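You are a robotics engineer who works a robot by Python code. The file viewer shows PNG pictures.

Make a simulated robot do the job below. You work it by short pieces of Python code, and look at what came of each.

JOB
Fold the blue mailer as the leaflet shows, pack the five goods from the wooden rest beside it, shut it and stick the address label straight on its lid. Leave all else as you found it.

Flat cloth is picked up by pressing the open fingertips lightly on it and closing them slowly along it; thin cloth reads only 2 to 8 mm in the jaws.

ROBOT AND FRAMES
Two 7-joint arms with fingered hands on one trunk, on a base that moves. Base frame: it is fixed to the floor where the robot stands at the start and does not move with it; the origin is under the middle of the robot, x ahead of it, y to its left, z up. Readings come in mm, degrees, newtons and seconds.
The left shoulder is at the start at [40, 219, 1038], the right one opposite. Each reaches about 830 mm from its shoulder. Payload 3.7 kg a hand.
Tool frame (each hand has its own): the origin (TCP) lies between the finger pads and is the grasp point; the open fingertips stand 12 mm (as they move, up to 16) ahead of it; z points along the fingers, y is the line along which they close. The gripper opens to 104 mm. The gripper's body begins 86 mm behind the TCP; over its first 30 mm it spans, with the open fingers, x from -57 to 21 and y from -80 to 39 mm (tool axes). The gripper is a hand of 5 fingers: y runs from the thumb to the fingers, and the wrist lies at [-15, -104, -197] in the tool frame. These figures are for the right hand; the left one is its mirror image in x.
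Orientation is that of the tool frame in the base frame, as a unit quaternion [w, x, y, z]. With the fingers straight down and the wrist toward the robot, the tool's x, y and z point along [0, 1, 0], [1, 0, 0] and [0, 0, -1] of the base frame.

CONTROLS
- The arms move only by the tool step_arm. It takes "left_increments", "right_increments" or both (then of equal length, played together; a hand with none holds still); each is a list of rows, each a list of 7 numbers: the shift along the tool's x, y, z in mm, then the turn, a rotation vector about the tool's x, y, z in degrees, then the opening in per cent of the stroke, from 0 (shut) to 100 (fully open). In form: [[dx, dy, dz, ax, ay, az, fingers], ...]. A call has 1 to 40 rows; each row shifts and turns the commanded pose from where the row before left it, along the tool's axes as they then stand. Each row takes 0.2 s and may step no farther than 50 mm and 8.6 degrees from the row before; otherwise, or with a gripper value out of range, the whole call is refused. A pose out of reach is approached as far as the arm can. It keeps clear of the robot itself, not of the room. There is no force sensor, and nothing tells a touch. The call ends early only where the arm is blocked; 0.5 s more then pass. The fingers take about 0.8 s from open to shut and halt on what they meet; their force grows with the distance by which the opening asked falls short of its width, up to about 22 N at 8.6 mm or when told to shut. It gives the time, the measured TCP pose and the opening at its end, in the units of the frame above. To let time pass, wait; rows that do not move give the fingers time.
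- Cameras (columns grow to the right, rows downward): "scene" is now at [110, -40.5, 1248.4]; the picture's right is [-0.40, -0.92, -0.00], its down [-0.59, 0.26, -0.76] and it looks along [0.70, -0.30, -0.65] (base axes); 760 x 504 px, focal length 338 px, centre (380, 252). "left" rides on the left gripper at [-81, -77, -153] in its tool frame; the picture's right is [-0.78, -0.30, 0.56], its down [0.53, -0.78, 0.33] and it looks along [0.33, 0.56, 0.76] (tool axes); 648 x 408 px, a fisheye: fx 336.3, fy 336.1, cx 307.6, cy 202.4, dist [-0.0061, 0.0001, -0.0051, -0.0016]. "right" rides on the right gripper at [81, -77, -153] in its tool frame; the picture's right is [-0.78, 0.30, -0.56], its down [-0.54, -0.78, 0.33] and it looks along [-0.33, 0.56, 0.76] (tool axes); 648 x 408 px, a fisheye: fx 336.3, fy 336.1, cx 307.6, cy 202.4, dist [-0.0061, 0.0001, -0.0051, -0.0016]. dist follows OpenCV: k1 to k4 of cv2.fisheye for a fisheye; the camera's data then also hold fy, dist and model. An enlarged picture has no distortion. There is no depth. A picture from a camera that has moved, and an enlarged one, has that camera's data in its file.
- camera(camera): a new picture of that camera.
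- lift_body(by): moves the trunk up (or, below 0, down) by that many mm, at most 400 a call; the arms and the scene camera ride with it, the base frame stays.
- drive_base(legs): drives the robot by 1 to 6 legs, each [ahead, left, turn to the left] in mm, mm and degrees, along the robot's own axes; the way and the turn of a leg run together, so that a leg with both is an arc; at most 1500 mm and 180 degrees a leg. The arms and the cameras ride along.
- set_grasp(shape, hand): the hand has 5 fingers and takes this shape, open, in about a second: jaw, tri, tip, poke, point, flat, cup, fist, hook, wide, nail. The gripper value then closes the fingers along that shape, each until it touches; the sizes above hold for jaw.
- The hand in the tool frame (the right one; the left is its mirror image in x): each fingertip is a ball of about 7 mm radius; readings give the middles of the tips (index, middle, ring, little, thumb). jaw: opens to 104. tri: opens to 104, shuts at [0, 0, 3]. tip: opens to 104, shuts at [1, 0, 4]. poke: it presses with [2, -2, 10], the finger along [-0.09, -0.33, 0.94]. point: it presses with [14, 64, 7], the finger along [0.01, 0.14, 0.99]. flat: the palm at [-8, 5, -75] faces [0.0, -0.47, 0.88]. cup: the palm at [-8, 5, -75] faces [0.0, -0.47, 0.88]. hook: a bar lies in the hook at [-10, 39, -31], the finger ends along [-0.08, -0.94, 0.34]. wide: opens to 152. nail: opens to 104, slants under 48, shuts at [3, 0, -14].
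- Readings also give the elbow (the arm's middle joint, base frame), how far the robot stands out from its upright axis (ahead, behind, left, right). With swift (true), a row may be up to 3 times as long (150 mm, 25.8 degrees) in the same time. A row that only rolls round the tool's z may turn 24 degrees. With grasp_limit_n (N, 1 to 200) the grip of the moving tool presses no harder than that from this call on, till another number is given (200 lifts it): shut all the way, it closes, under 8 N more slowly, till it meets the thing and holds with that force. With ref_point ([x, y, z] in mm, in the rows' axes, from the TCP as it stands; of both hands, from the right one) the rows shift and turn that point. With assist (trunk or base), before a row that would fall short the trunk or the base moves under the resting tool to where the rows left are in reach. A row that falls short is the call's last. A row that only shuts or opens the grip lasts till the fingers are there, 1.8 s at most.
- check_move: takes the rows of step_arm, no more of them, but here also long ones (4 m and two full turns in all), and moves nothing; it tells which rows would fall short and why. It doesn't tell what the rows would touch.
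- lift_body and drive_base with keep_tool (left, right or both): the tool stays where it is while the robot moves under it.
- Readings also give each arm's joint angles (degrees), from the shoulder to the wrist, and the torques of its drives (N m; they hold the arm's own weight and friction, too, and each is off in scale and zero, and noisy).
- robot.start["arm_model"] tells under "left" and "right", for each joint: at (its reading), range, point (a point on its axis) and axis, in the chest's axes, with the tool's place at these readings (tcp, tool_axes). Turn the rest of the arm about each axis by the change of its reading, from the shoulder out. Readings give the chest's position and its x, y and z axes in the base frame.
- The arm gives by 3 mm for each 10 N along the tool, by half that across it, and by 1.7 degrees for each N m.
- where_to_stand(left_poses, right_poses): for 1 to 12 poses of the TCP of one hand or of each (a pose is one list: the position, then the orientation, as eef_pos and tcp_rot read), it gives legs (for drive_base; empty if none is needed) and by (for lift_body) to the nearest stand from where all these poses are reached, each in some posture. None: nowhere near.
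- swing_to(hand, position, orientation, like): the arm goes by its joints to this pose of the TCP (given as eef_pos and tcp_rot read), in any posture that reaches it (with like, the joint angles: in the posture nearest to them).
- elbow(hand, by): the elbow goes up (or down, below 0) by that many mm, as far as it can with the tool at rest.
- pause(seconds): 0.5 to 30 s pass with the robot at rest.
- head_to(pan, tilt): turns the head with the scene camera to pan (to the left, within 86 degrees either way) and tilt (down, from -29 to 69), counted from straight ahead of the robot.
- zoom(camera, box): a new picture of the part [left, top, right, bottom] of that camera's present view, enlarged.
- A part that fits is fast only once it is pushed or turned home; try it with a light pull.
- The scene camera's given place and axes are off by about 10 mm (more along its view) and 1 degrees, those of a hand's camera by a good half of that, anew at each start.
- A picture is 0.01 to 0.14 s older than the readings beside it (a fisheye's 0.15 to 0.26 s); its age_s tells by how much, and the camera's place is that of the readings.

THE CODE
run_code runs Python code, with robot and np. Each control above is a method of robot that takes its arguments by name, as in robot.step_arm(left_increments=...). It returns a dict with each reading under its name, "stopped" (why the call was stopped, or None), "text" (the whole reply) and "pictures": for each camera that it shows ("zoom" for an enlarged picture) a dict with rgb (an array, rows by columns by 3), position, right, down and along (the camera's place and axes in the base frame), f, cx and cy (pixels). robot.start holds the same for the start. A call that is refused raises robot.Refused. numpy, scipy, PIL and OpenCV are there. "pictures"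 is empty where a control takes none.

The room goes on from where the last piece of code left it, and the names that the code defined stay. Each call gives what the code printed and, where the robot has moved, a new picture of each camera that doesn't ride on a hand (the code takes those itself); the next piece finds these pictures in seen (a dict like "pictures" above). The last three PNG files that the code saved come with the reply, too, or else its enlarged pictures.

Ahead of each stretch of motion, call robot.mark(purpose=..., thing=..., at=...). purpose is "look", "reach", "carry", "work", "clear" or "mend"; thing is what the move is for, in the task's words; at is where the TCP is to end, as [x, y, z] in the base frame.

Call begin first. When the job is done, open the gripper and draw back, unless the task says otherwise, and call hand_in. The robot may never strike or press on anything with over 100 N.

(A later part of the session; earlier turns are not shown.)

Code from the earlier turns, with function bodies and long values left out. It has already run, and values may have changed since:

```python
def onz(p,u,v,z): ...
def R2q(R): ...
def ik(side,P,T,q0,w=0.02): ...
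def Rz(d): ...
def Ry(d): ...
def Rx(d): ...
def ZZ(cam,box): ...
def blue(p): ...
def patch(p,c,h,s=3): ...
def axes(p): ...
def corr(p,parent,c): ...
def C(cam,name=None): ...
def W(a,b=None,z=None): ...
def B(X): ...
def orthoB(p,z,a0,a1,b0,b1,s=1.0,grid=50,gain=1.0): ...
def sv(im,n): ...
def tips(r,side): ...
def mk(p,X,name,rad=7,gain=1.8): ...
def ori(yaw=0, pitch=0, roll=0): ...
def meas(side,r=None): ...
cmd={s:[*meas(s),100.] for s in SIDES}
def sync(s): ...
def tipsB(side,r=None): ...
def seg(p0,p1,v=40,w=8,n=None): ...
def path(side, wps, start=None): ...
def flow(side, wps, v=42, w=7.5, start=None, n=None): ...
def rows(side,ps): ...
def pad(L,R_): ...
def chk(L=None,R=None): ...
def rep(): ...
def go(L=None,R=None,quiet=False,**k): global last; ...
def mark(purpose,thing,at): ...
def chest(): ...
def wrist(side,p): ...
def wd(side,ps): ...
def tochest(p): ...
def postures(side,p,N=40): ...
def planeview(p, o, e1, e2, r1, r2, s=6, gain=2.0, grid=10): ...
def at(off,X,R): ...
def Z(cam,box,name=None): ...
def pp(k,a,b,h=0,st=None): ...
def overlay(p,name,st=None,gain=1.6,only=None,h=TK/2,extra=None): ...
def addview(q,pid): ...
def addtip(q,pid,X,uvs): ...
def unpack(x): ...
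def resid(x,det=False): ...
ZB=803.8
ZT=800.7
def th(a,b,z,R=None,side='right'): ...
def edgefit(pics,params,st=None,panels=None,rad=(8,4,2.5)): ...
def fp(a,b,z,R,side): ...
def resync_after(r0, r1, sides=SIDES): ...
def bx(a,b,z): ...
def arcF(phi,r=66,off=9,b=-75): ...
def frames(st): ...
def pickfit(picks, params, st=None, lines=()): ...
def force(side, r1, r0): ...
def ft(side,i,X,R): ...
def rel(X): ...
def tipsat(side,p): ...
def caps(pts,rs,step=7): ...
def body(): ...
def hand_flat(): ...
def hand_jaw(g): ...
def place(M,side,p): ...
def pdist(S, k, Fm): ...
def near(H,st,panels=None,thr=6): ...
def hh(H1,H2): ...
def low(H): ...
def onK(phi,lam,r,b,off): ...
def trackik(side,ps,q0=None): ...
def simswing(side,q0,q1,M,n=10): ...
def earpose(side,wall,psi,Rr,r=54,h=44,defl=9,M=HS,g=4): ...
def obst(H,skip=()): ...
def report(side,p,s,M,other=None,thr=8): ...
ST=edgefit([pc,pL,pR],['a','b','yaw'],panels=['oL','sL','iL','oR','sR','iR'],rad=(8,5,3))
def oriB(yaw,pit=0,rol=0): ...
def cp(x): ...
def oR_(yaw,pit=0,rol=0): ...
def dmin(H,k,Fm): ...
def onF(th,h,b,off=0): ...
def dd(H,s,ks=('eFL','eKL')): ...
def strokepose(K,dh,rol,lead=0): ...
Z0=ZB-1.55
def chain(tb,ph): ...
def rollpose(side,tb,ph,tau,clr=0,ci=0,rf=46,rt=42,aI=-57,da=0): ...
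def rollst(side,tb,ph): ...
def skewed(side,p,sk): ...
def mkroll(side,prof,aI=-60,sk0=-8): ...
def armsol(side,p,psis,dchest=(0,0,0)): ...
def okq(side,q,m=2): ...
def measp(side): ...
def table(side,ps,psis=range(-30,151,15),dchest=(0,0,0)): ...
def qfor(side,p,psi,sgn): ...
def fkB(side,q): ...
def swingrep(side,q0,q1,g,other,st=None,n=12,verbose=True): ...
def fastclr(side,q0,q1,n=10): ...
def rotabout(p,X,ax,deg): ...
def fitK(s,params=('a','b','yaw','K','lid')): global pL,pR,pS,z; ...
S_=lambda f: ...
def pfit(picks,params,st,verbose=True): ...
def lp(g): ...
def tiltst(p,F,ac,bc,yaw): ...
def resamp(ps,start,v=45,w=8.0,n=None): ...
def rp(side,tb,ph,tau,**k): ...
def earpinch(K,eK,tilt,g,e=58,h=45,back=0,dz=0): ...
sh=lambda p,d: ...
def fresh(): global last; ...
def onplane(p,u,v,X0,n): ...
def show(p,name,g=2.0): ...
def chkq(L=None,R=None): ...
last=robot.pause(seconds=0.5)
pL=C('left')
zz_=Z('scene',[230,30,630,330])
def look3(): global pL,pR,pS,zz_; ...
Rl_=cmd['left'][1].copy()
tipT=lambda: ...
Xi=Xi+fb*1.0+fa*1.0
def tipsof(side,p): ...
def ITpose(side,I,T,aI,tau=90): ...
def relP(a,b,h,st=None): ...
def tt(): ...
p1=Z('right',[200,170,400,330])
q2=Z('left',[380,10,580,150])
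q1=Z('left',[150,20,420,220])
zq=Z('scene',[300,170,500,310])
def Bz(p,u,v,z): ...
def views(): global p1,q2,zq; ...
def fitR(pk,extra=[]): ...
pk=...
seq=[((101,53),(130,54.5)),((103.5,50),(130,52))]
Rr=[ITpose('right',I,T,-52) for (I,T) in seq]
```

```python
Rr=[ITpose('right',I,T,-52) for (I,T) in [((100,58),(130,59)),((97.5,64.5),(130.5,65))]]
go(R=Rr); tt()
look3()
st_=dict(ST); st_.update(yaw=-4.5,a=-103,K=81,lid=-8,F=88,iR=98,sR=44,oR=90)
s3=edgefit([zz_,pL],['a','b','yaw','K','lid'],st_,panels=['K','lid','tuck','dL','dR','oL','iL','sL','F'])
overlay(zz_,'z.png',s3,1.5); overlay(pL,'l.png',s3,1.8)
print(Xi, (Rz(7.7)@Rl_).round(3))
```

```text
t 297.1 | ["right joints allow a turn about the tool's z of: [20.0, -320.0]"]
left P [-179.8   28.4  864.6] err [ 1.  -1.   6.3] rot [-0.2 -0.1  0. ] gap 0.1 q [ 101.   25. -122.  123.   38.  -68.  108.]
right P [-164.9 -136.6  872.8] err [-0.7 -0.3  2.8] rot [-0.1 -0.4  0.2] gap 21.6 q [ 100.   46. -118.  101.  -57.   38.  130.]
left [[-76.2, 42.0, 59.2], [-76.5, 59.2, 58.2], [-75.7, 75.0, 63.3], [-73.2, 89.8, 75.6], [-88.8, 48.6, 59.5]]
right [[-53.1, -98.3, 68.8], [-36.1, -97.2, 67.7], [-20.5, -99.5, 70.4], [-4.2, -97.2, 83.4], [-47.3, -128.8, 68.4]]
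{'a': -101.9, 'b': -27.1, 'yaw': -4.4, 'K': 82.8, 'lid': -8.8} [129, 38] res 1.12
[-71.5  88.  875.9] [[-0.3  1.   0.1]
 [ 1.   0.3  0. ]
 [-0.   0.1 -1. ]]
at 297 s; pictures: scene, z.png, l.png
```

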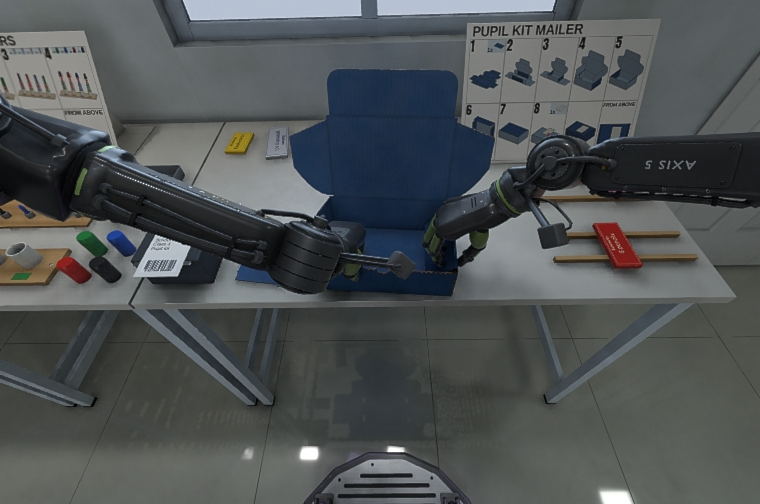

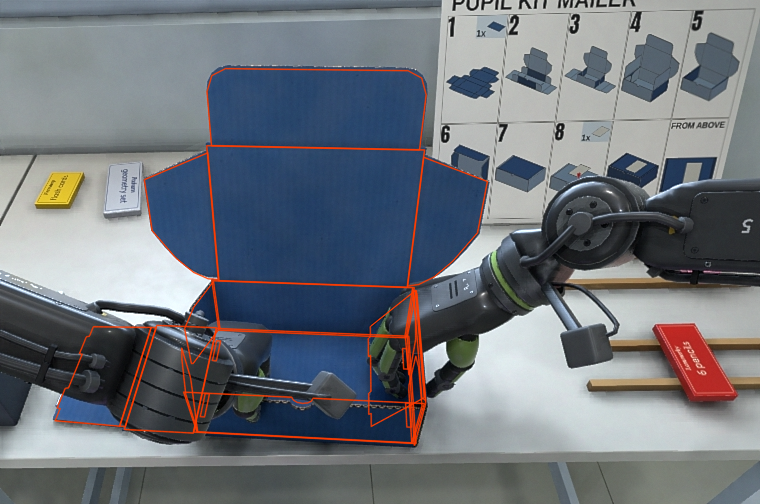

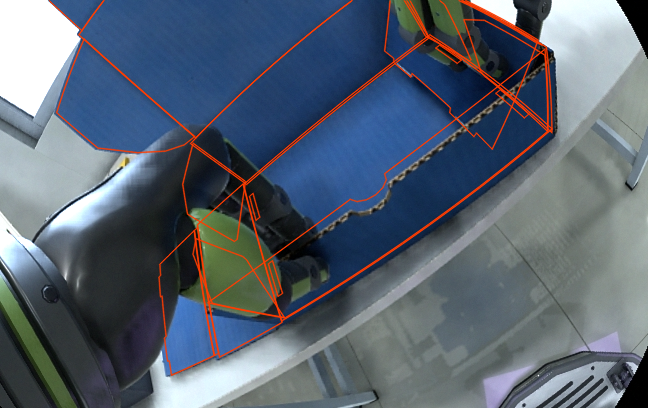

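```python
ST.update(a=-104.5,b=-27.0,yaw=-4.4,K=80.5,lid=-7,F=86,iR=98,sR=44,oR=90)
def earpt(e,st=None): return pp('eKL',154.3-2.6*e/50,119.9+e,0,st or ST)
Rl_=ori(ST['yaw']+16,7,0)
tI=np.array([-6,83,-12.])
Xh=earpt(38)+[0,0,7+12]
Hov=(Xh-Rl_@tI,Rl_,100)
W1=(relP(-56,66,80),ori(ST['yaw']+8,6,0),58)
Ll=flow('left',[(cmd['left'][0]+[2,2,10],cmd['left'][1],22),W1,Hov],v=30,w=7)
print(len(Ll),[round(p[2]) for p in Ll],chkq(L=Ll),rel(Hov[0])-[0,0,Z0], rel(Hov[0]+Rl_@np.array([0,-84,-12]))-[0,0,Z0])
st_=dict(ST); st_['F']=81
for p in Ll:
    H=place(hand_jaw(p[2]*1.46),'left',p)
    print(rel(p[0]).round(0),round(p[2]),near(H,st_,['F','eFL','eKL','K','lid','dL'],thr=4))
```

```text
5 [32, 48, 65, 83, 100] check 5 : every row is in reach [-24.1 114.4  75.1] [-105.6   91.    76.8]
[-74.  56. 874.] 32 []
[-63.  61. 881.] 48 []
[-51.  71. 882.] 65 []
[-38.  89. 881.] 83 []
[-24. 114. 877.] 100 [(-5.3, 'eKL', 'index', [152, 157], 'out'), (-1.2, 'F', 'thumb', [-157, 92], 'out')]
at 297 s; pictures: scene
```

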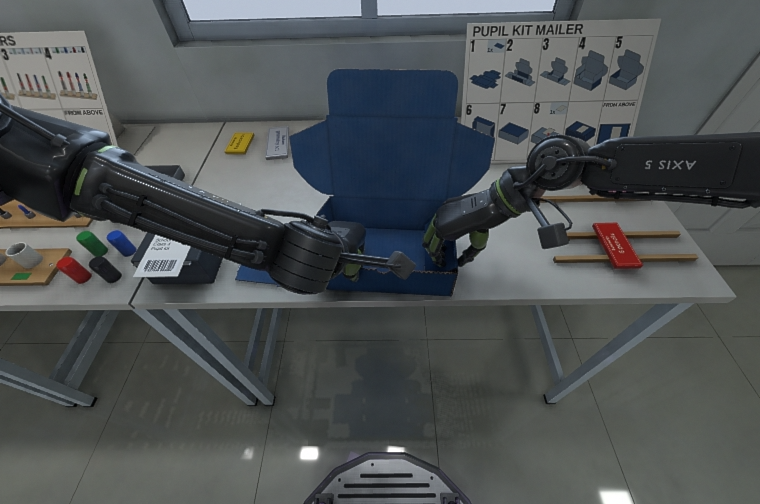

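```python
mark('mend','back wall of the mailer (hold upright by its left ear)',Hov[0])
go(L=Ll); tt(); print(np.array(last['left_fingertips']))
q1=Z('left',[220,95,430,360]); show(q1,'l1.png',2.0); overlay(q1,'l3.png',ST,2.0,extra=tipsB('left'))
```

```text
t 298.5 | ["left joints allow a turn about the tool's z of: [60.0, -90.0]"]
left P [-117.6   89.3  882. ] err [2.1 0.4 4.6] rot [-0.5  0.  -0. ] gap 102.1 q [ 101.   29. -120.  116.   43.  -75.  113.]
right P [-164.5 -133.7  872.9] err [-0.3  2.6  2.9] rot [ 0.2 -0.3 -0. ] gap 19.2 q [ 100.   45. -119.  101.  -57.   37.  130.]
left [[29.4, 124.5, 82.0], [24.0, 139.9, 80.4], [23.9, 156.7, 87.2], [10.4, 169.2, 100.6], [-83.0, 97.2, 73.7]]
right [[-56.3, -92.5, 68.7], [-40.3, -95.9, 67.7], [-24.5, -99.4, 70.2], [-9.1, -96.7, 83.5], [-52.5, -124.5, 68.9]]
[[ -5.   51.9   4. ]
 [ 11.3  50.8   5.4]
 [ 27.5  56.1  -1. ]
 [ 43.1  48.3 -15.5]
 [ -0.2 -63.8  -1.6]]
at 299 s; pictures: scene, l1.png, l3.png
```

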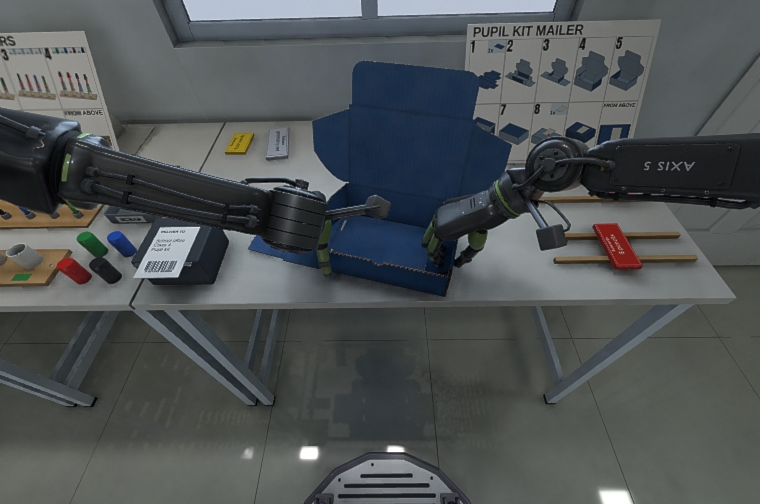

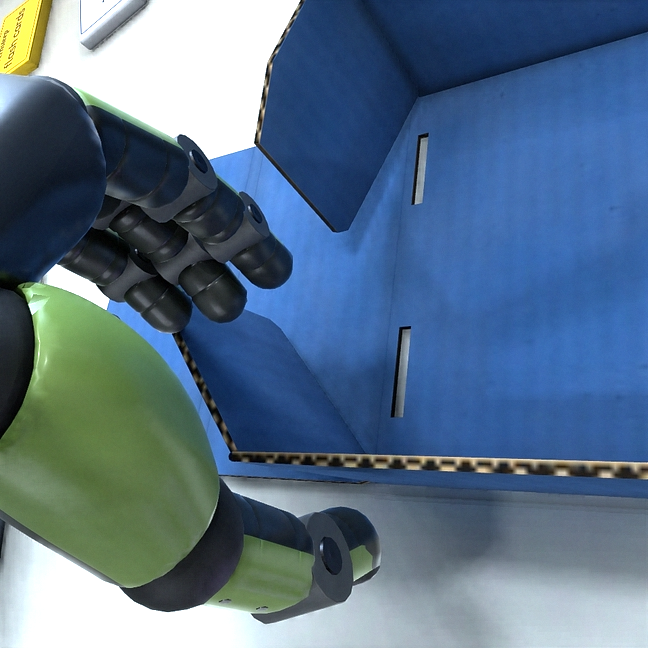

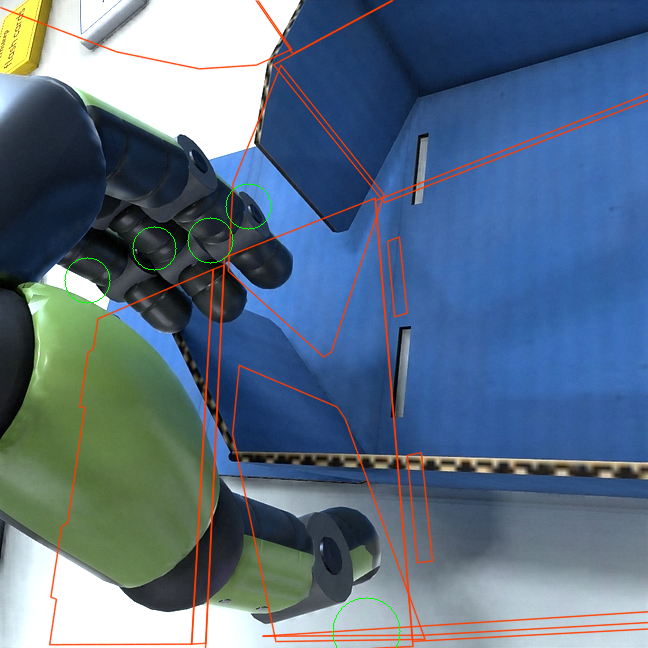

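```python
last=robot.pause(seconds=0.6); rep(); print(np.array(last['left_fingertips']))
look3()
q1=Z('left',[220,75,430,340]); show(q1,'l1.png',2.0)
st_=dict(ST); st_.update(yaw=-19,a=-72,b=-20)
s3=edgefit([zz_],['a','b','yaw','K','lid'],st_,panels=['K','lid','tuck','dL','dR','oL','iL','sL','F'],rad=(14,8,4,2.5))
overlay(zz_,'z.png',s3,1.5); p1=Z('right',[180,170,380,340]); show(p1,'r2.png',2.4)
```

```text
left P [-119.7   87.6  881.1] err [ 0.  -1.3  3.7] rot [-0.2 -0.   0.2] gap 151.6 q [ 101.   28. -120.  116.   43.  -75.  113.]
right P [-164.7 -134.3  871.9] err [-0.5  2.1  1.9] rot [ 0.1 -0.3 -0. ] gap 20.2 q [ 100.   45. -119.  101.  -57.   37.  130.]
[[ -5.9  81.9 -14. ]
 [ 10.2  82.8 -12.4]
 [ 26.6  82.7 -17.2]
 [ 45.7  77.  -37.3]
 [  0.5 -84.3 -14.8]]
{'a': -70.2, 'b': -37.7, 'yaw': -15.2, 'K': 90.0, 'lid': -15.9} [116] res 0.73
at 300 s; pictures: scene, l1.png, z.png, r2.png
```

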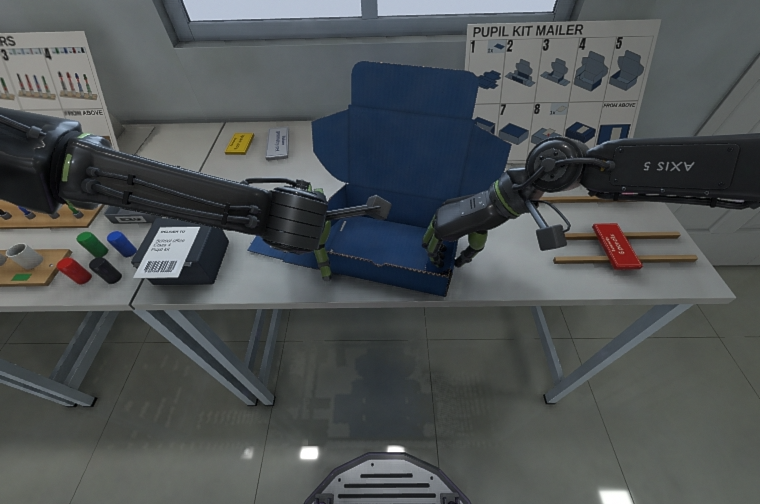

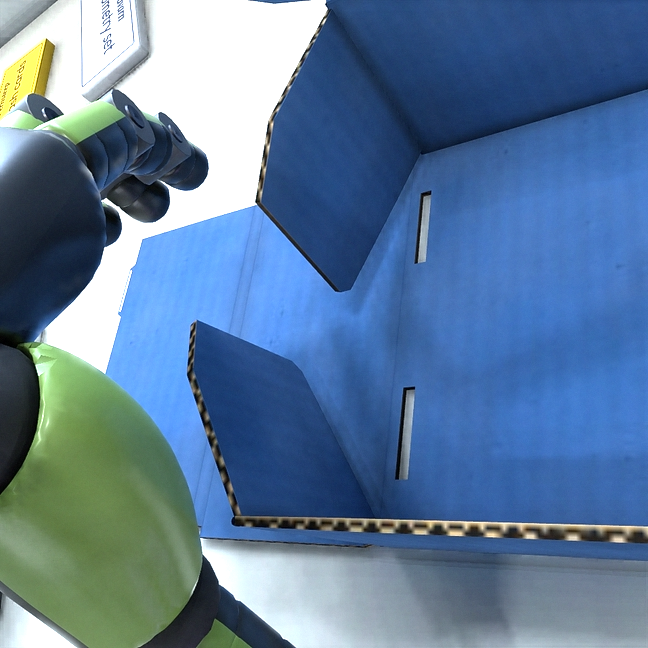

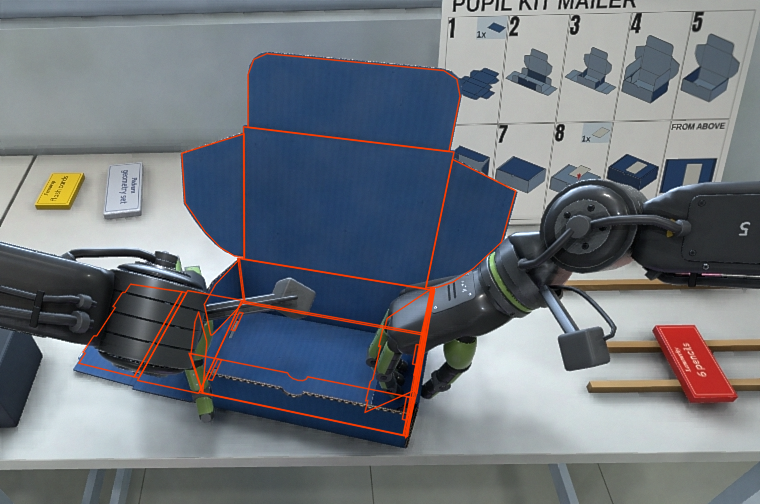

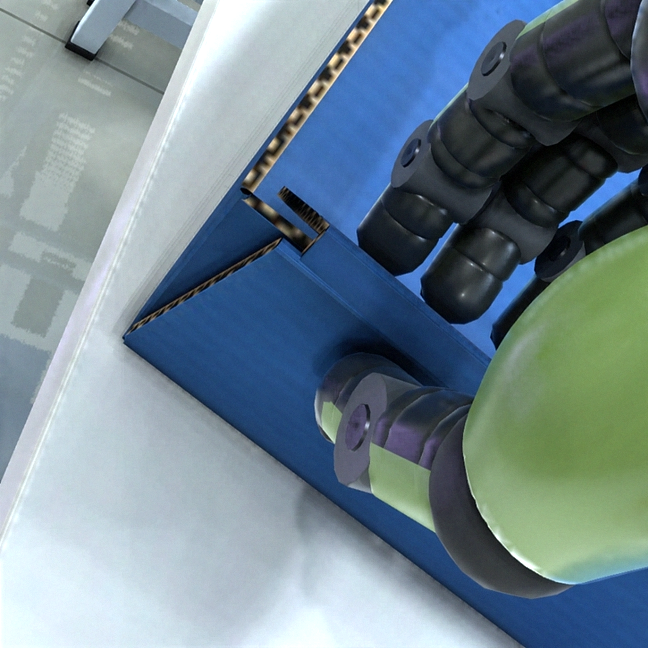

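```python
picks=[(q1,'base',58.2,114.4,431,191),(q1,'base',25.4,114.4,427,262),(q1,'base',25.4,119.4,415,264),(q1,'base',-25.4,114.4,415,387),(q1,'base',-58.2,114.4,408,479),(q1,'base',-58.2,119.4,395,480),
(q1,'oL',80.5,202,257,206),(q1,'iL',73.6,284.7,142,239),
(q1,'eKL',154.3,119.9,328,9),(q1,'eKL',151.7,170,270,124),(q1,'eKL',139.6,194.9,259,204),(q1,'eKL',85.3,194.9,337,291),
(q1,'eFL',-139.6,194.9,195,321),(q1,'eFL',-151.7,170,191,374),(q1,'eFL',-85.3,194.9,296,363),(q1,'F',-157.3,120.4,236,521)]
s=pfit(picks,['a','b','yaw','K','F','eKL','eFL'],s3)
overlay(q1,'l3.png',s,2.0,extra=tipsB('left'))
ST.update({k:float(s[k]) for k in ['a','b','yaw','K','F','eKL','eFL']}); ST['lid']=-6
tt()
overlay(zz_,'z.png',ST,1.5)
pk=[(p1,'F',-157.3,-120.4,247,188),(p1,'oR',-80.5,-202,280,241),(p1,'oR',-80.5,-123.2,128,335),(p1,'sR',-76.4,-202,303,251),(p1,'sR',-76.4,-208.5,324,226),(p1,'iR',-73.6,-284.7,284,189)]
s2=pfit(pk,['a','b','F','sR','iR'],ST); overlay(p1,'r2.png',s2,2.4,only=['F','oR','sR','iR','eFR'])
```

```text
{'a': -84.3, 'b': -34.5, 'yaw': -14.7, 'K': 82.6, 'F': 82.1, 'eKL': 73.6, 'eFL': 58.6} [-0.  0. -1.  0. -1.  0.  1.  0.  1.  0.  1.  0.  4. -4.  1.  3. -0.  0. -0. -1. -1. -0.  1.  1. -0. -0.  0. -1. -1. -0. -1.  0.]
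left [[8.6, 139.4, 102.7], [2.4, 154.2, 101.2], [-5.5, 168.6, 105.8], [-21.3, 182.2, 125.0], [-142.0, 71.5, 83.3]]
right [[-60.1, -101.4, 67.3], [-44.0, -100.1, 66.7], [-27.9, -100.7, 69.2], [-13.2, -95.2, 82.5], [-50.9, -130.3, 67.9]]
{'a': -81.6, 'b': -33.2, 'F': 81.9, 'sR': 27.6, 'iR': 120.1} [-0.  0.  1. -1. -1. -0.  0.  0.  1.  1. -1. -1.]
at 300 s; pictures: l3.png, z.png, r2.png
```

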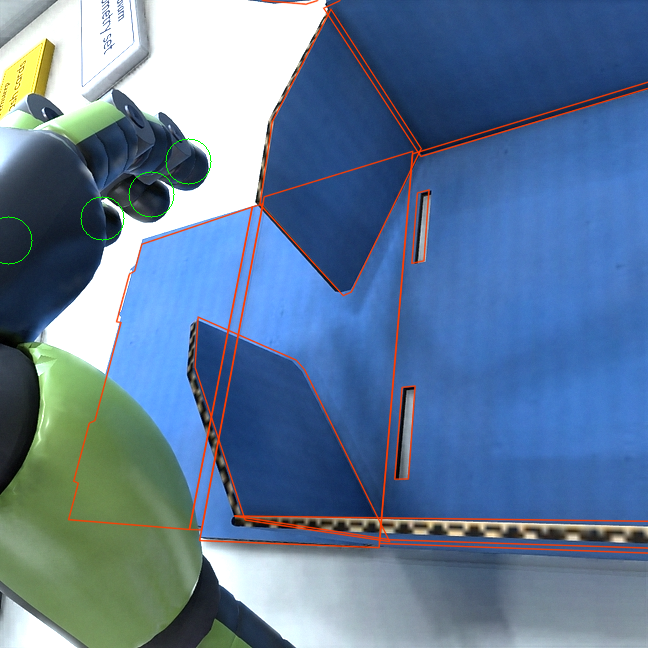

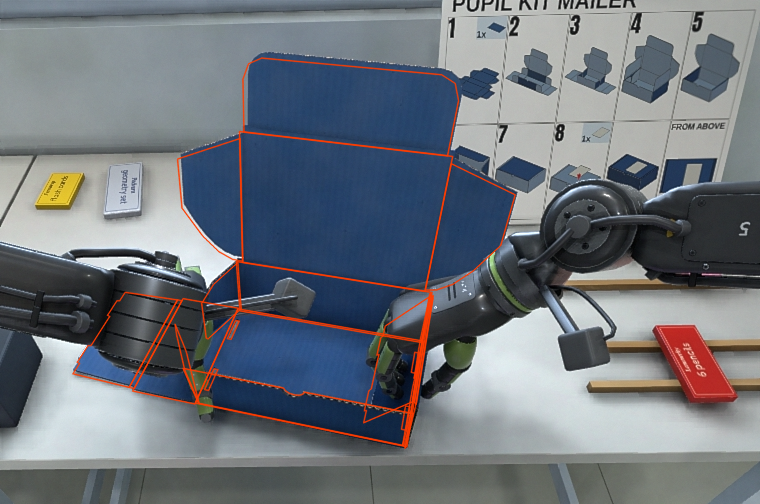

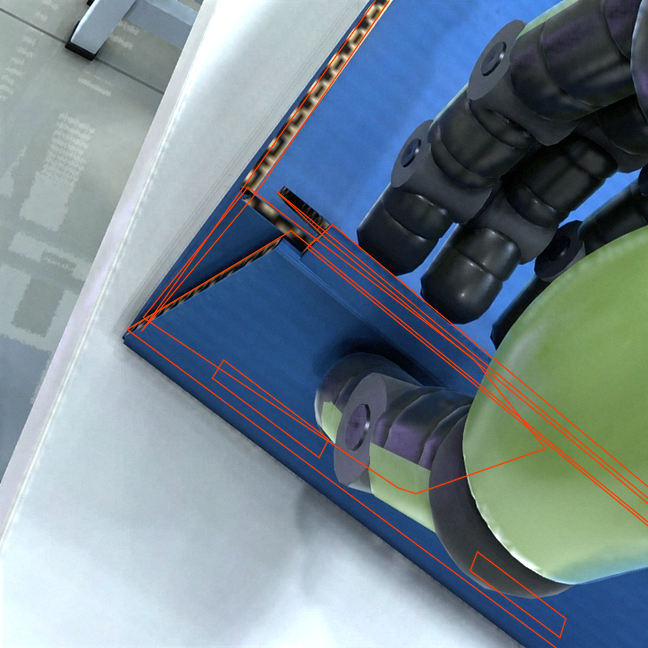

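```python
Rl_=ori(ST['yaw']+16,7,0)
tI=np.array(last['left_fingertips'][0])
Xe=earpt(38); print(rel(Xe)-[0,0,Z0])
Xh=Xe+[0,0,7+3]
Hov=(Xh-Rl_@tI-np.array([0,-1,0]),Rl_,100)
Ll=flow('left',[(Hov[0]+[-8,2,8],Rl_,100),Hov],v=25,w=7)
print(len(Ll),chkq(L=Ll))
go(L=Ll); tt()
q1=Z('left',[220,75,430,340]); overlay(q1,'l3.png',ST,2.0,extra=tipsB('left'))
q3=Z('left',[265,100,345,190]); overlay(q3,'l1.png',ST,2.2,only=['eKL'],h=0,extra=tipsB('left'))
```

```text
[ 52.4 130.7  77.2]
2 check 2 : every row is in reach
t 300.4 | ["left joints allow a turn about the tool's z of: [50.0, -120.0]"]
left P [-81.4  81.8 867.8] err [-1.3 -1.9  2.2] rot [-0.1  0.5  0.1] gap 151.6 q [ 100.   29. -122.  107.   41.  -61.  102.]
right P [-164.8 -134.3  872. ] err [-0.6  2.   2. ] rot [ 0.1 -0.3 -0. ] gap 19.5 q [ 100.   45. -119.  101.  -57.   37.  130.]
left [[51.5, 129.7, 88.8], [48.1, 145.5, 87.2], [43.0, 161.0, 92.0], [29.7, 176.8, 110.2], [-109.0, 90.1, 70.7]]
right [[-60.2, -101.4, 67.4], [-44.1, -100.1, 66.8], [-28.0, -100.7, 69.3], [-13.8, -95.9, 83.3], [-49.9, -129.9, 66.6]]
at 300 s; pictures: scene, l3.png, l1.png
```

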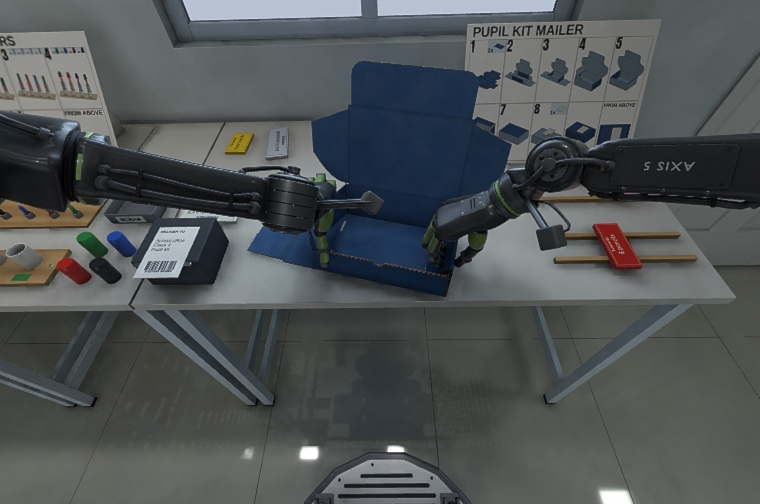

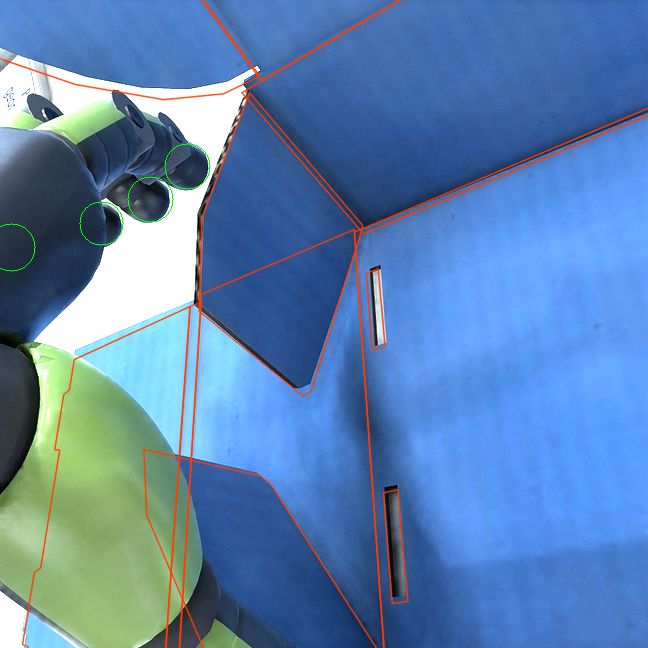

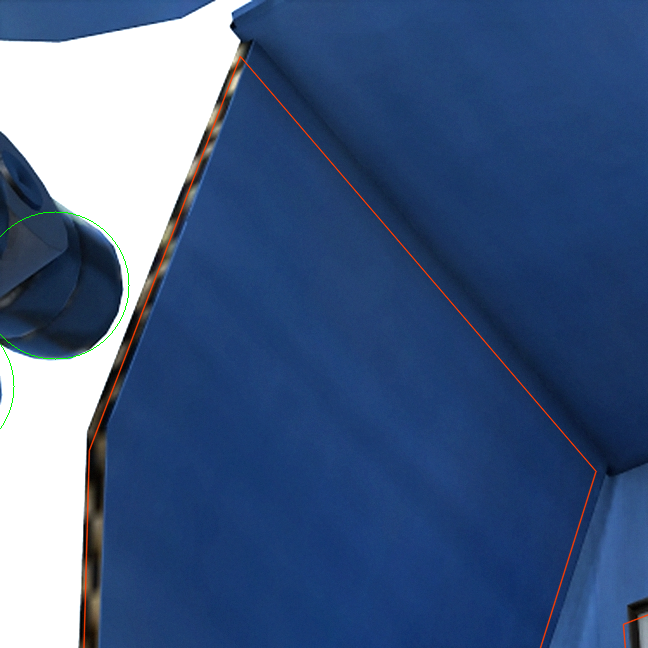

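```python
fa=Rz(ST['yaw'])@np.array([1.,0,0]); fb=Rz(ST['yaw'])@np.array([0,1.,0]); fz=np.array([0,0,1.])
def ear_at(K): 
    s_=dict(ST); s_['K']=K; return earpt(38,s_)
mark('mend','long walls of the mailer (hold upright)',Hov[0]-[0,0,10])
P=cmd['left'][0]+fb*0.6+fa*0.5
go(L=[(P-fz*5,Rl_,100),(P-fz*8.5,Rl_,100)],quiet=True)
print(np.round(meas('left')[0]-cmd['left'][0],1)); tt()
X0=tipsB('left')[0].copy()
Xc0=cmd['left'][0]+Rl_@tipT()     # commanded index place
E0=ear_at(82.6)
for K_,g in [(85,96),(87.3,92),(89.5,88)]:
    tgt=Xc0+(ear_at(K_)-E0)
    tpred=tipT()+np.array([0,-2.6,2.0])
    go(L=[(tgt-Rl_@tpred,Rl_,g)],quiet=True)
    print(g,tipT(),np.round(meas('left')[0]-cmd['left'][0],1),(rel(tipsB('left')[0])-[0,0,Z0]).round(1),(rel(tipsB('left')[4])-[0,0,Z0]).round(1))
q1=Z('left',[220,75,430,340]); st_=dict(ST); st_.update(K=89.5,F=88); overlay(q1,'l3.png',st_,2.0,extra=tipsB('left'))
p1=Z('right',[180,170,380,340]); show(p1,'r2.png',2.4)
```

```text
[-0.6 -3.2  6.8]
left [[53.2, 129.2, 84.3], [49.8, 145.0, 82.6], [44.7, 160.6, 87.2], [32.3, 176.6, 106.6], [-107.2, 89.9, 67.4]]
right [[-61.0, -100.8, 67.0], [-44.3, -100.1, 67.1], [-28.2, -100.7, 69.6], [-14.0, -95.9, 83.6], [-51.3, -130.2, 67.2]]
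96 [ -5.7  79.4 -11.9] [ 1.6 -2.9  7.3] [ 52.  130.3  83.9] [-105.1   91.4   67.9]
92 [-5.6 76.6 -9.5] [-0.8 -2.4  6.4] [ 46.3 129.9  81.5] [-105.7   91.4   66.2]
88 [-5.9 75.2 -9.1] [-0.7 -3.   5.2] [ 44.8 129.4  81. ] [-105.4   91.9   66.2]
at 303 s; pictures: scene, l3.png, r2.png
```

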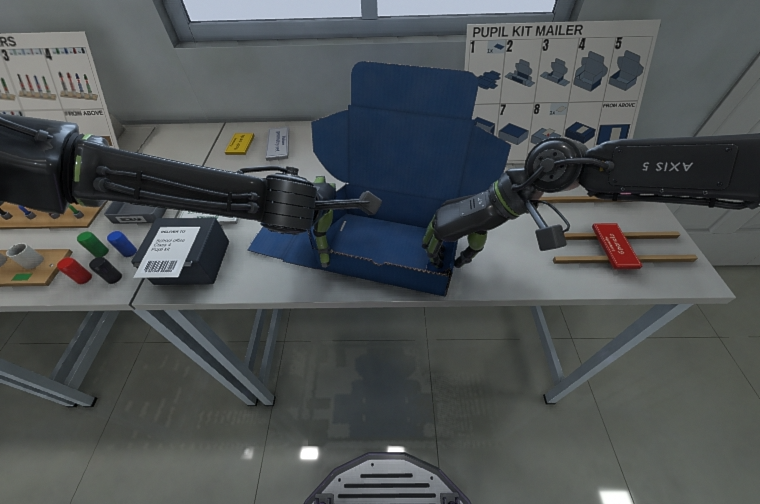

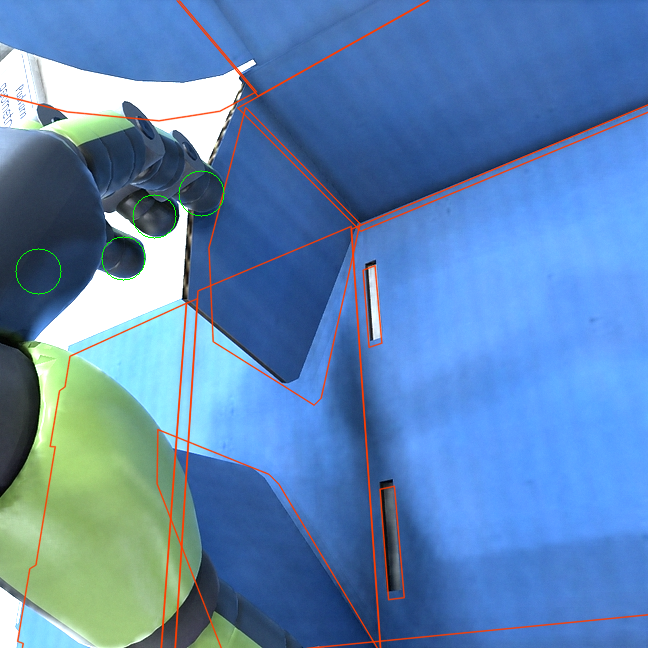

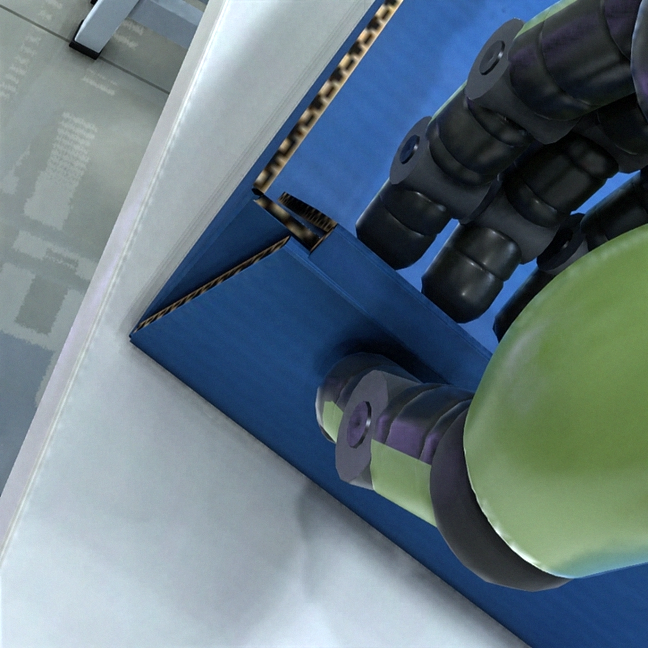

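```python
ST.update(a=-83,b=-33.8)
print(tipsof('right',cmd['right']),cmd['right'][2])
Pr=ITpose('right',(94.5,75),(131.5,68),-55)
Rr=resamp([Pr],cmd['right'],n=3)
tI=np.array([-5.9,82,-14])
Xh=ear_at(80.5)+[0,0,7+4]-fa*6+fb*1.7
Hov=(Xh-Rl_@tI-np.array([0,-2,0]),Rl_,100)
Ll=[(cmd['left'][0]+[0,0,10],Rl_,90),((cmd['left'][0]+Hov[0])/2+[0,0,7],Rl_,96),Hov]
print(chkq(L=Ll,R=Rr))
go(L=Ll,R=Rr); tt()
q1=Z('left',[220,75,430,340]); show(q1,'l1.png',2.0)
st_=dict(ST); st_.update(K=80.5); overlay(q1,'l3.png',st_,2.0,extra=tipsB('left'))
p1=Z('right',[180,170,380,340]); show(p1,'r2.png',2.4)
```

```text
(array([ -60.8, -104.6,   64.5]), array([ -50.1, -136.3,   65. ])) 16.897231310544317
check 3 : every row is in reach
t 305.2 | ["left joints allow a turn about the tool's z of: [50.0, -120.0]", "right joints allow a turn about the tool's z of: [10.0, -340.0]"]
left P [-81.3  86.8 869.8] err [ 0.2 -1.   2.3] rot [-0.2 -0.1  0.2] gap 151.5 q [ 101.   30. -122.  108.   41.  -61.  102.]
right P [-162.3 -129.7  877.6] err [-3.2  1.3  0.9] rot [0.2 0.3 0.2] gap 22.9 q [  95.   52. -115.  105.  -53.   28.  128.]
left [[50.2, 134.3, 91.9], [45.8, 149.9, 90.3], [41.3, 167.4, 94.8], [25.8, 180.1, 112.1], [-110.4, 93.2, 72.0]]
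right [[-58.0, -95.2, 76.3], [-40.1, -94.6, 75.7], [-25.2, -97.4, 79.3], [-9.1, -100.0, 90.1], [-52.4, -128.3, 69.8]]
at 305 s; pictures: scene, l1.png, l3.png, r2.png
```

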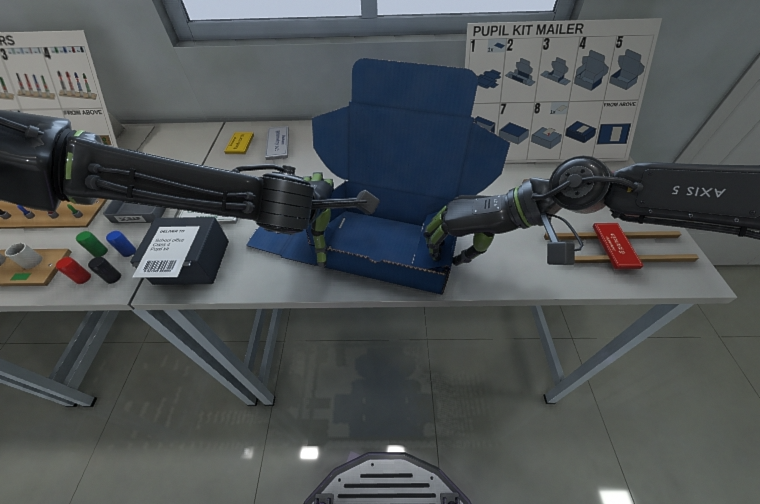

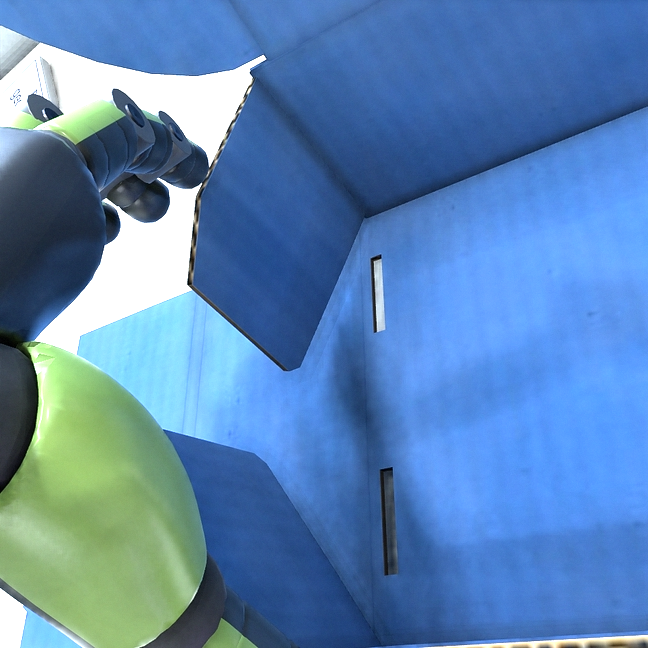

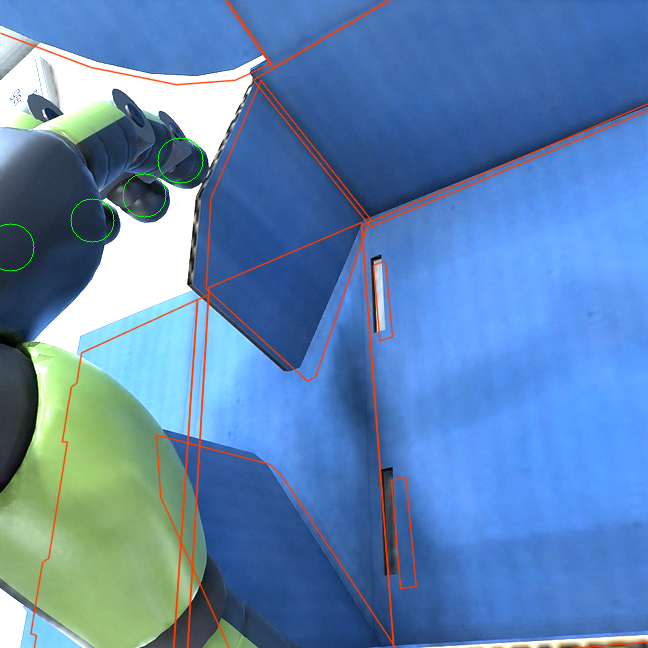

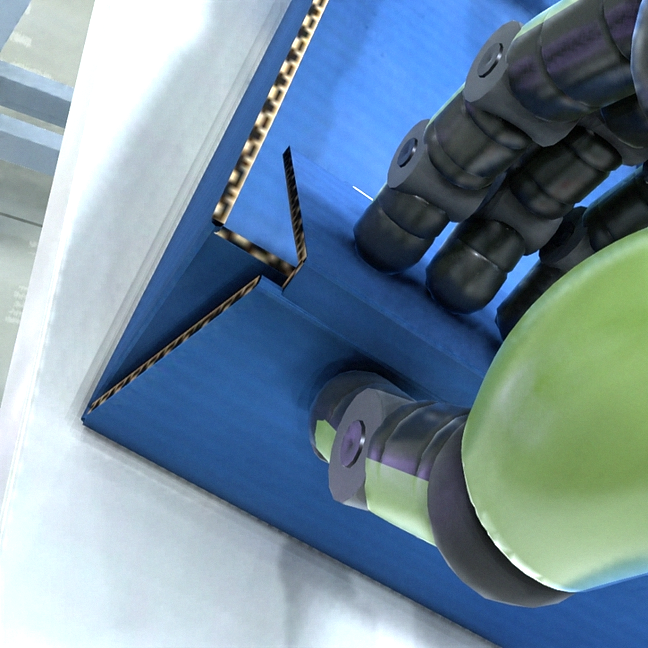

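```python
picks=[(q1,'base',58.2,114.4,382,255),(q1,'base',25.4,114.4,385.5,330),(q1,'base',25.4,119.4,374,332),(q1,'base',-25.4,114.4,394,467),(q1,'base',-58.2,114.4,398,574),(q1,'base',-58.2,119.4,385,575),
(q1,'iL',73.6,284.7,80,337),
(q1,'eKL',154.3,119.9,253,80),(q1,'eKL',151.7,170,198,198),(q1,'eKL',139.6,194.9,190.5,286),(q1,'eKL',85.3,194.9,285,370),(q1,'eFL',-85.3,194.9,253,455)]
s=pfit(picks,['a','b','yaw','K','eKL','eFL'],st_)
ST.update({k:float(s[k]) for k in ['a','b','yaw','K','eKL']}); ST['F']=80.5
fa=Rz(ST['yaw'])@np.array([1.,0,0]); fb=Rz(ST['yaw'])@np.array([0,1.,0])
tt()
for e in (36,40,44,48): print(e,(rel(earpt(e))-[0,0,Z0]).round(1))
q3=Z('left',[255,100,335,190]); overlay(q3,'l1.png',ST,2.2,only=['eKL'],h=0,extra=tipsB('left'))
last=robot.pause(seconds=0.5); tt()
```

```text
{'a': -80.8, 'b': -30.2, 'yaw': -16.4, 'K': 82.1, 'eKL': 70.1, 'eFL': 57.6} [-1. -0. -0. -0. -0.  0. -0. -0.  0. -0. -0. -0.  2.  0.  0. -1. -1.  0. -1.  0.  1.  1.  0.  0.]
left [[45.0, 131.7, 91.9], [40.1, 147.2, 90.3], [35.1, 164.5, 94.8], [19.3, 176.7, 112.1], [-114.3, 85.8, 72.0]]
right [[-56.3, -101.0, 76.3], [-38.3, -99.8, 75.7], [-23.4, -102.2, 79.3], [-7.3, -104.3, 90.1], [-49.6, -133.9, 69.8]]
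36 [ 55.7 132.2  77.2]
40 [ 51.9 133.5  77.5]
44 [ 48.2 134.9  77.8]
48 [ 44.4 136.3  78.1]
left [[45.0, 131.6, 91.9], [40.1, 147.0, 90.3], [35.1, 164.3, 94.8], [19.9, 177.7, 112.4], [-114.4, 85.6, 72.0]]
right [[-56.5, -100.8, 76.1], [-39.1, -98.8, 74.7], [-23.6, -102.1, 79.1], [-7.4, -104.1, 89.9], [-49.9, -133.9, 68.1]]
at 306 s; pictures: scene, l1.png
```

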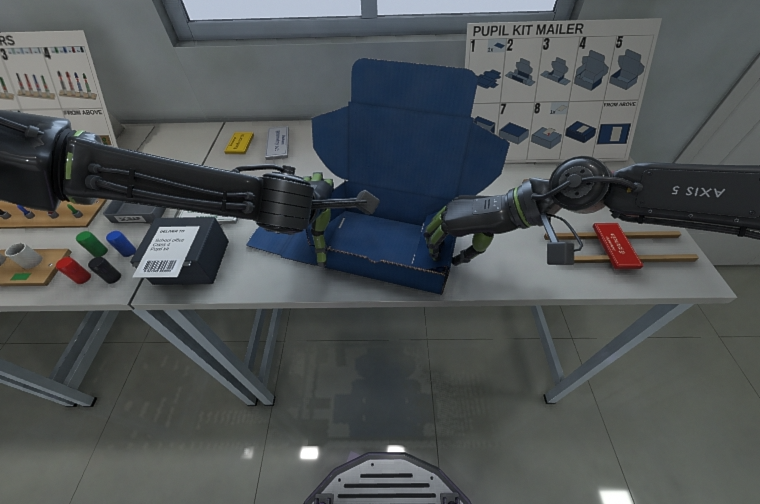

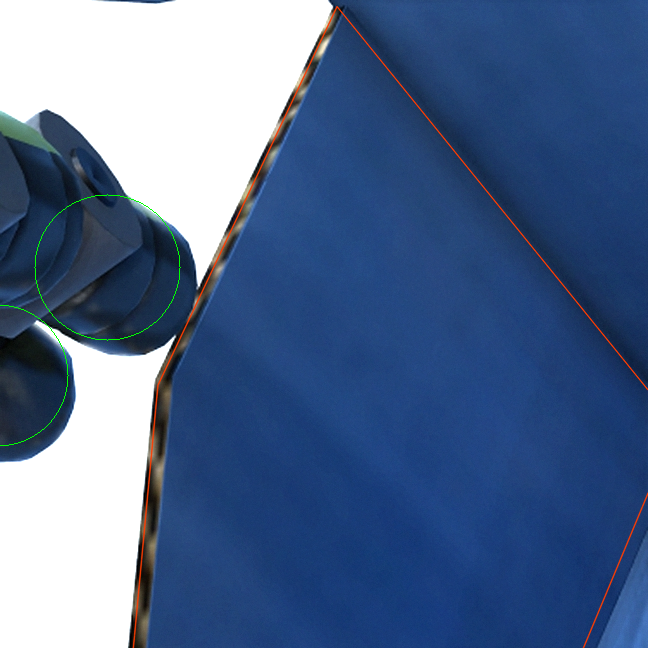

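```python
def ear_at(K,e=42): 
    s_=dict(ST); s_['K']=K; return earpt(e,s_)
Pm,Rm=meas('left'); Inow=Pm+Rm@tI; print((rel(Inow)-[0,0,Z0]).round(1))
E0=ear_at(82.1)
d=E0+[0,0,7]-Inow+fb*0.8; print(d.round(1))
P=cmd['left'][0]+d
go(L=[(P+fz*3,Rl_,100),(P-fz*2,Rl_,100),(P-fz*5,Rl_,100)],quiet=True)
print(np.round(meas('left')[0]-cmd['left'][0],1)); tt()
q3=Z('left',[255,100,335,190]); overlay(q3,'l1.png',ST,2.2,only=['eKL'],h=0,extra=[meas('left')[0]+meas('left')[1]@tI])
Pp=P-fz*5
go(L=[(Pp+(ear_at(k)-E0),Rl_,100) for k in (84.5,87,89.5)],quiet=True)
print(np.round(meas('left')[0]-cmd['left'][0],1)); tt()
q1=Z('left',[220,75,430,340]); st_=dict(ST); st_.update(K=89.5); overlay(q1,'l3.png',st_,2.0,extra=[meas('left')[0]+meas('left')[1]@tI])
```

```text
[ 44.  130.8  91.6]
[ 7.1  2.3 -6.9]
[-0.1 -1.6  3.8]
left [[50.7, 134.8, 82.4], [46.1, 150.5, 80.0], [41.1, 167.9, 84.5], [27.0, 181.4, 103.3], [-108.4, 89.4, 61.5]]
right [[-57.2, -101.8, 76.4], [-40.3, -100.6, 75.9], [-23.6, -102.0, 79.1], [-7.5, -104.0, 90.0], [-49.4, -132.5, 69.6]]
[-0.5 -0.6  2.2]
left [[39.6, 135.1, 76.1], [35.6, 151.7, 74.3], [30.5, 169.0, 78.8], [16.3, 182.5, 97.5], [-117.6, 90.8, 56.5]]
right [[-57.8, -102.4, 74.2], [-39.2, -100.3, 76.0], [-24.0, -102.1, 79.3], [-7.8, -104.2, 90.1], [-51.2, -132.4, 70.5]]
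at 308 s; pictures: scene, l1.png, l3.png
```

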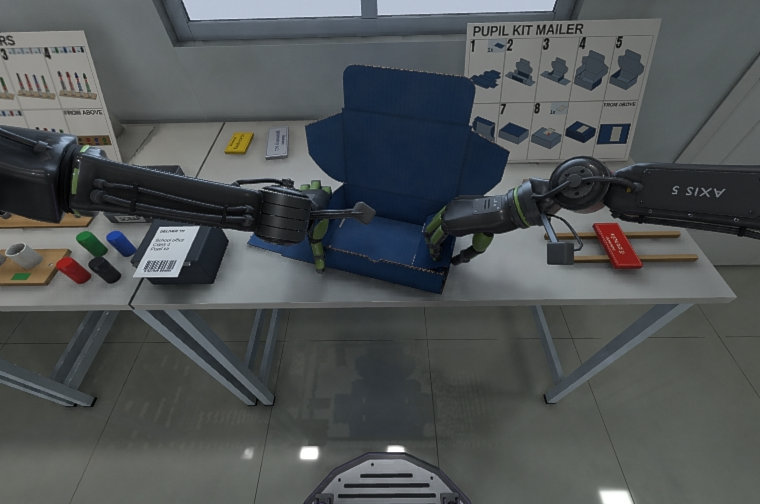

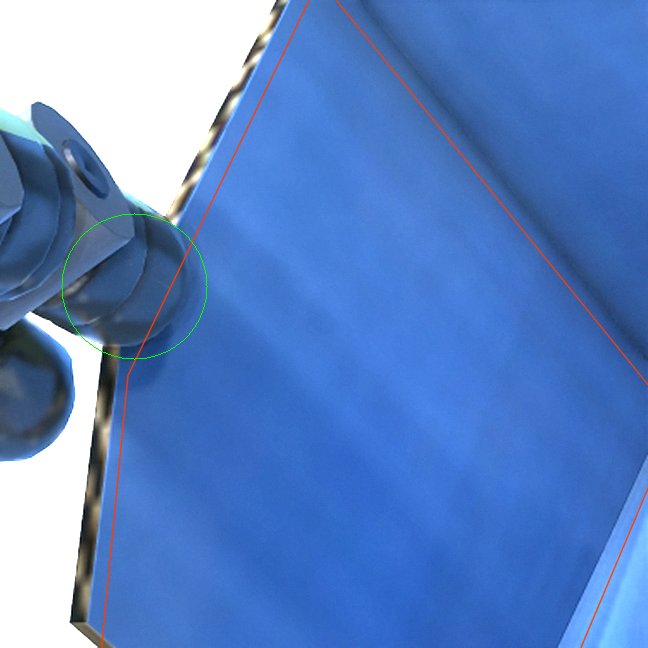

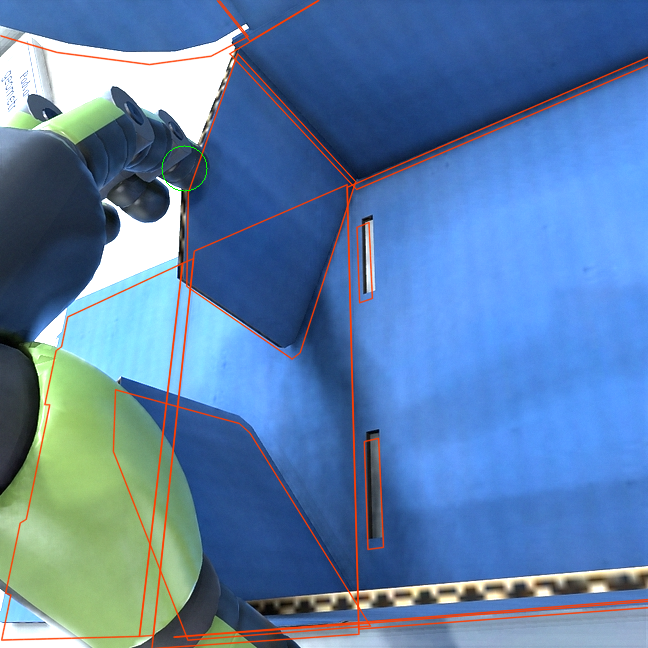

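```python
q1=Z('left',[220,75,430,340]); show(q1,'l1.png',2.0)
q3=Z('left',[255,100,335,190]); show(q3,'l2.png',2.2)
p1=Z('right',[180,170,380,340]); show(p1,'r2.png',2.4)
```

```text
at 308 s; pictures: l1.png, l2.png, r2.png
```

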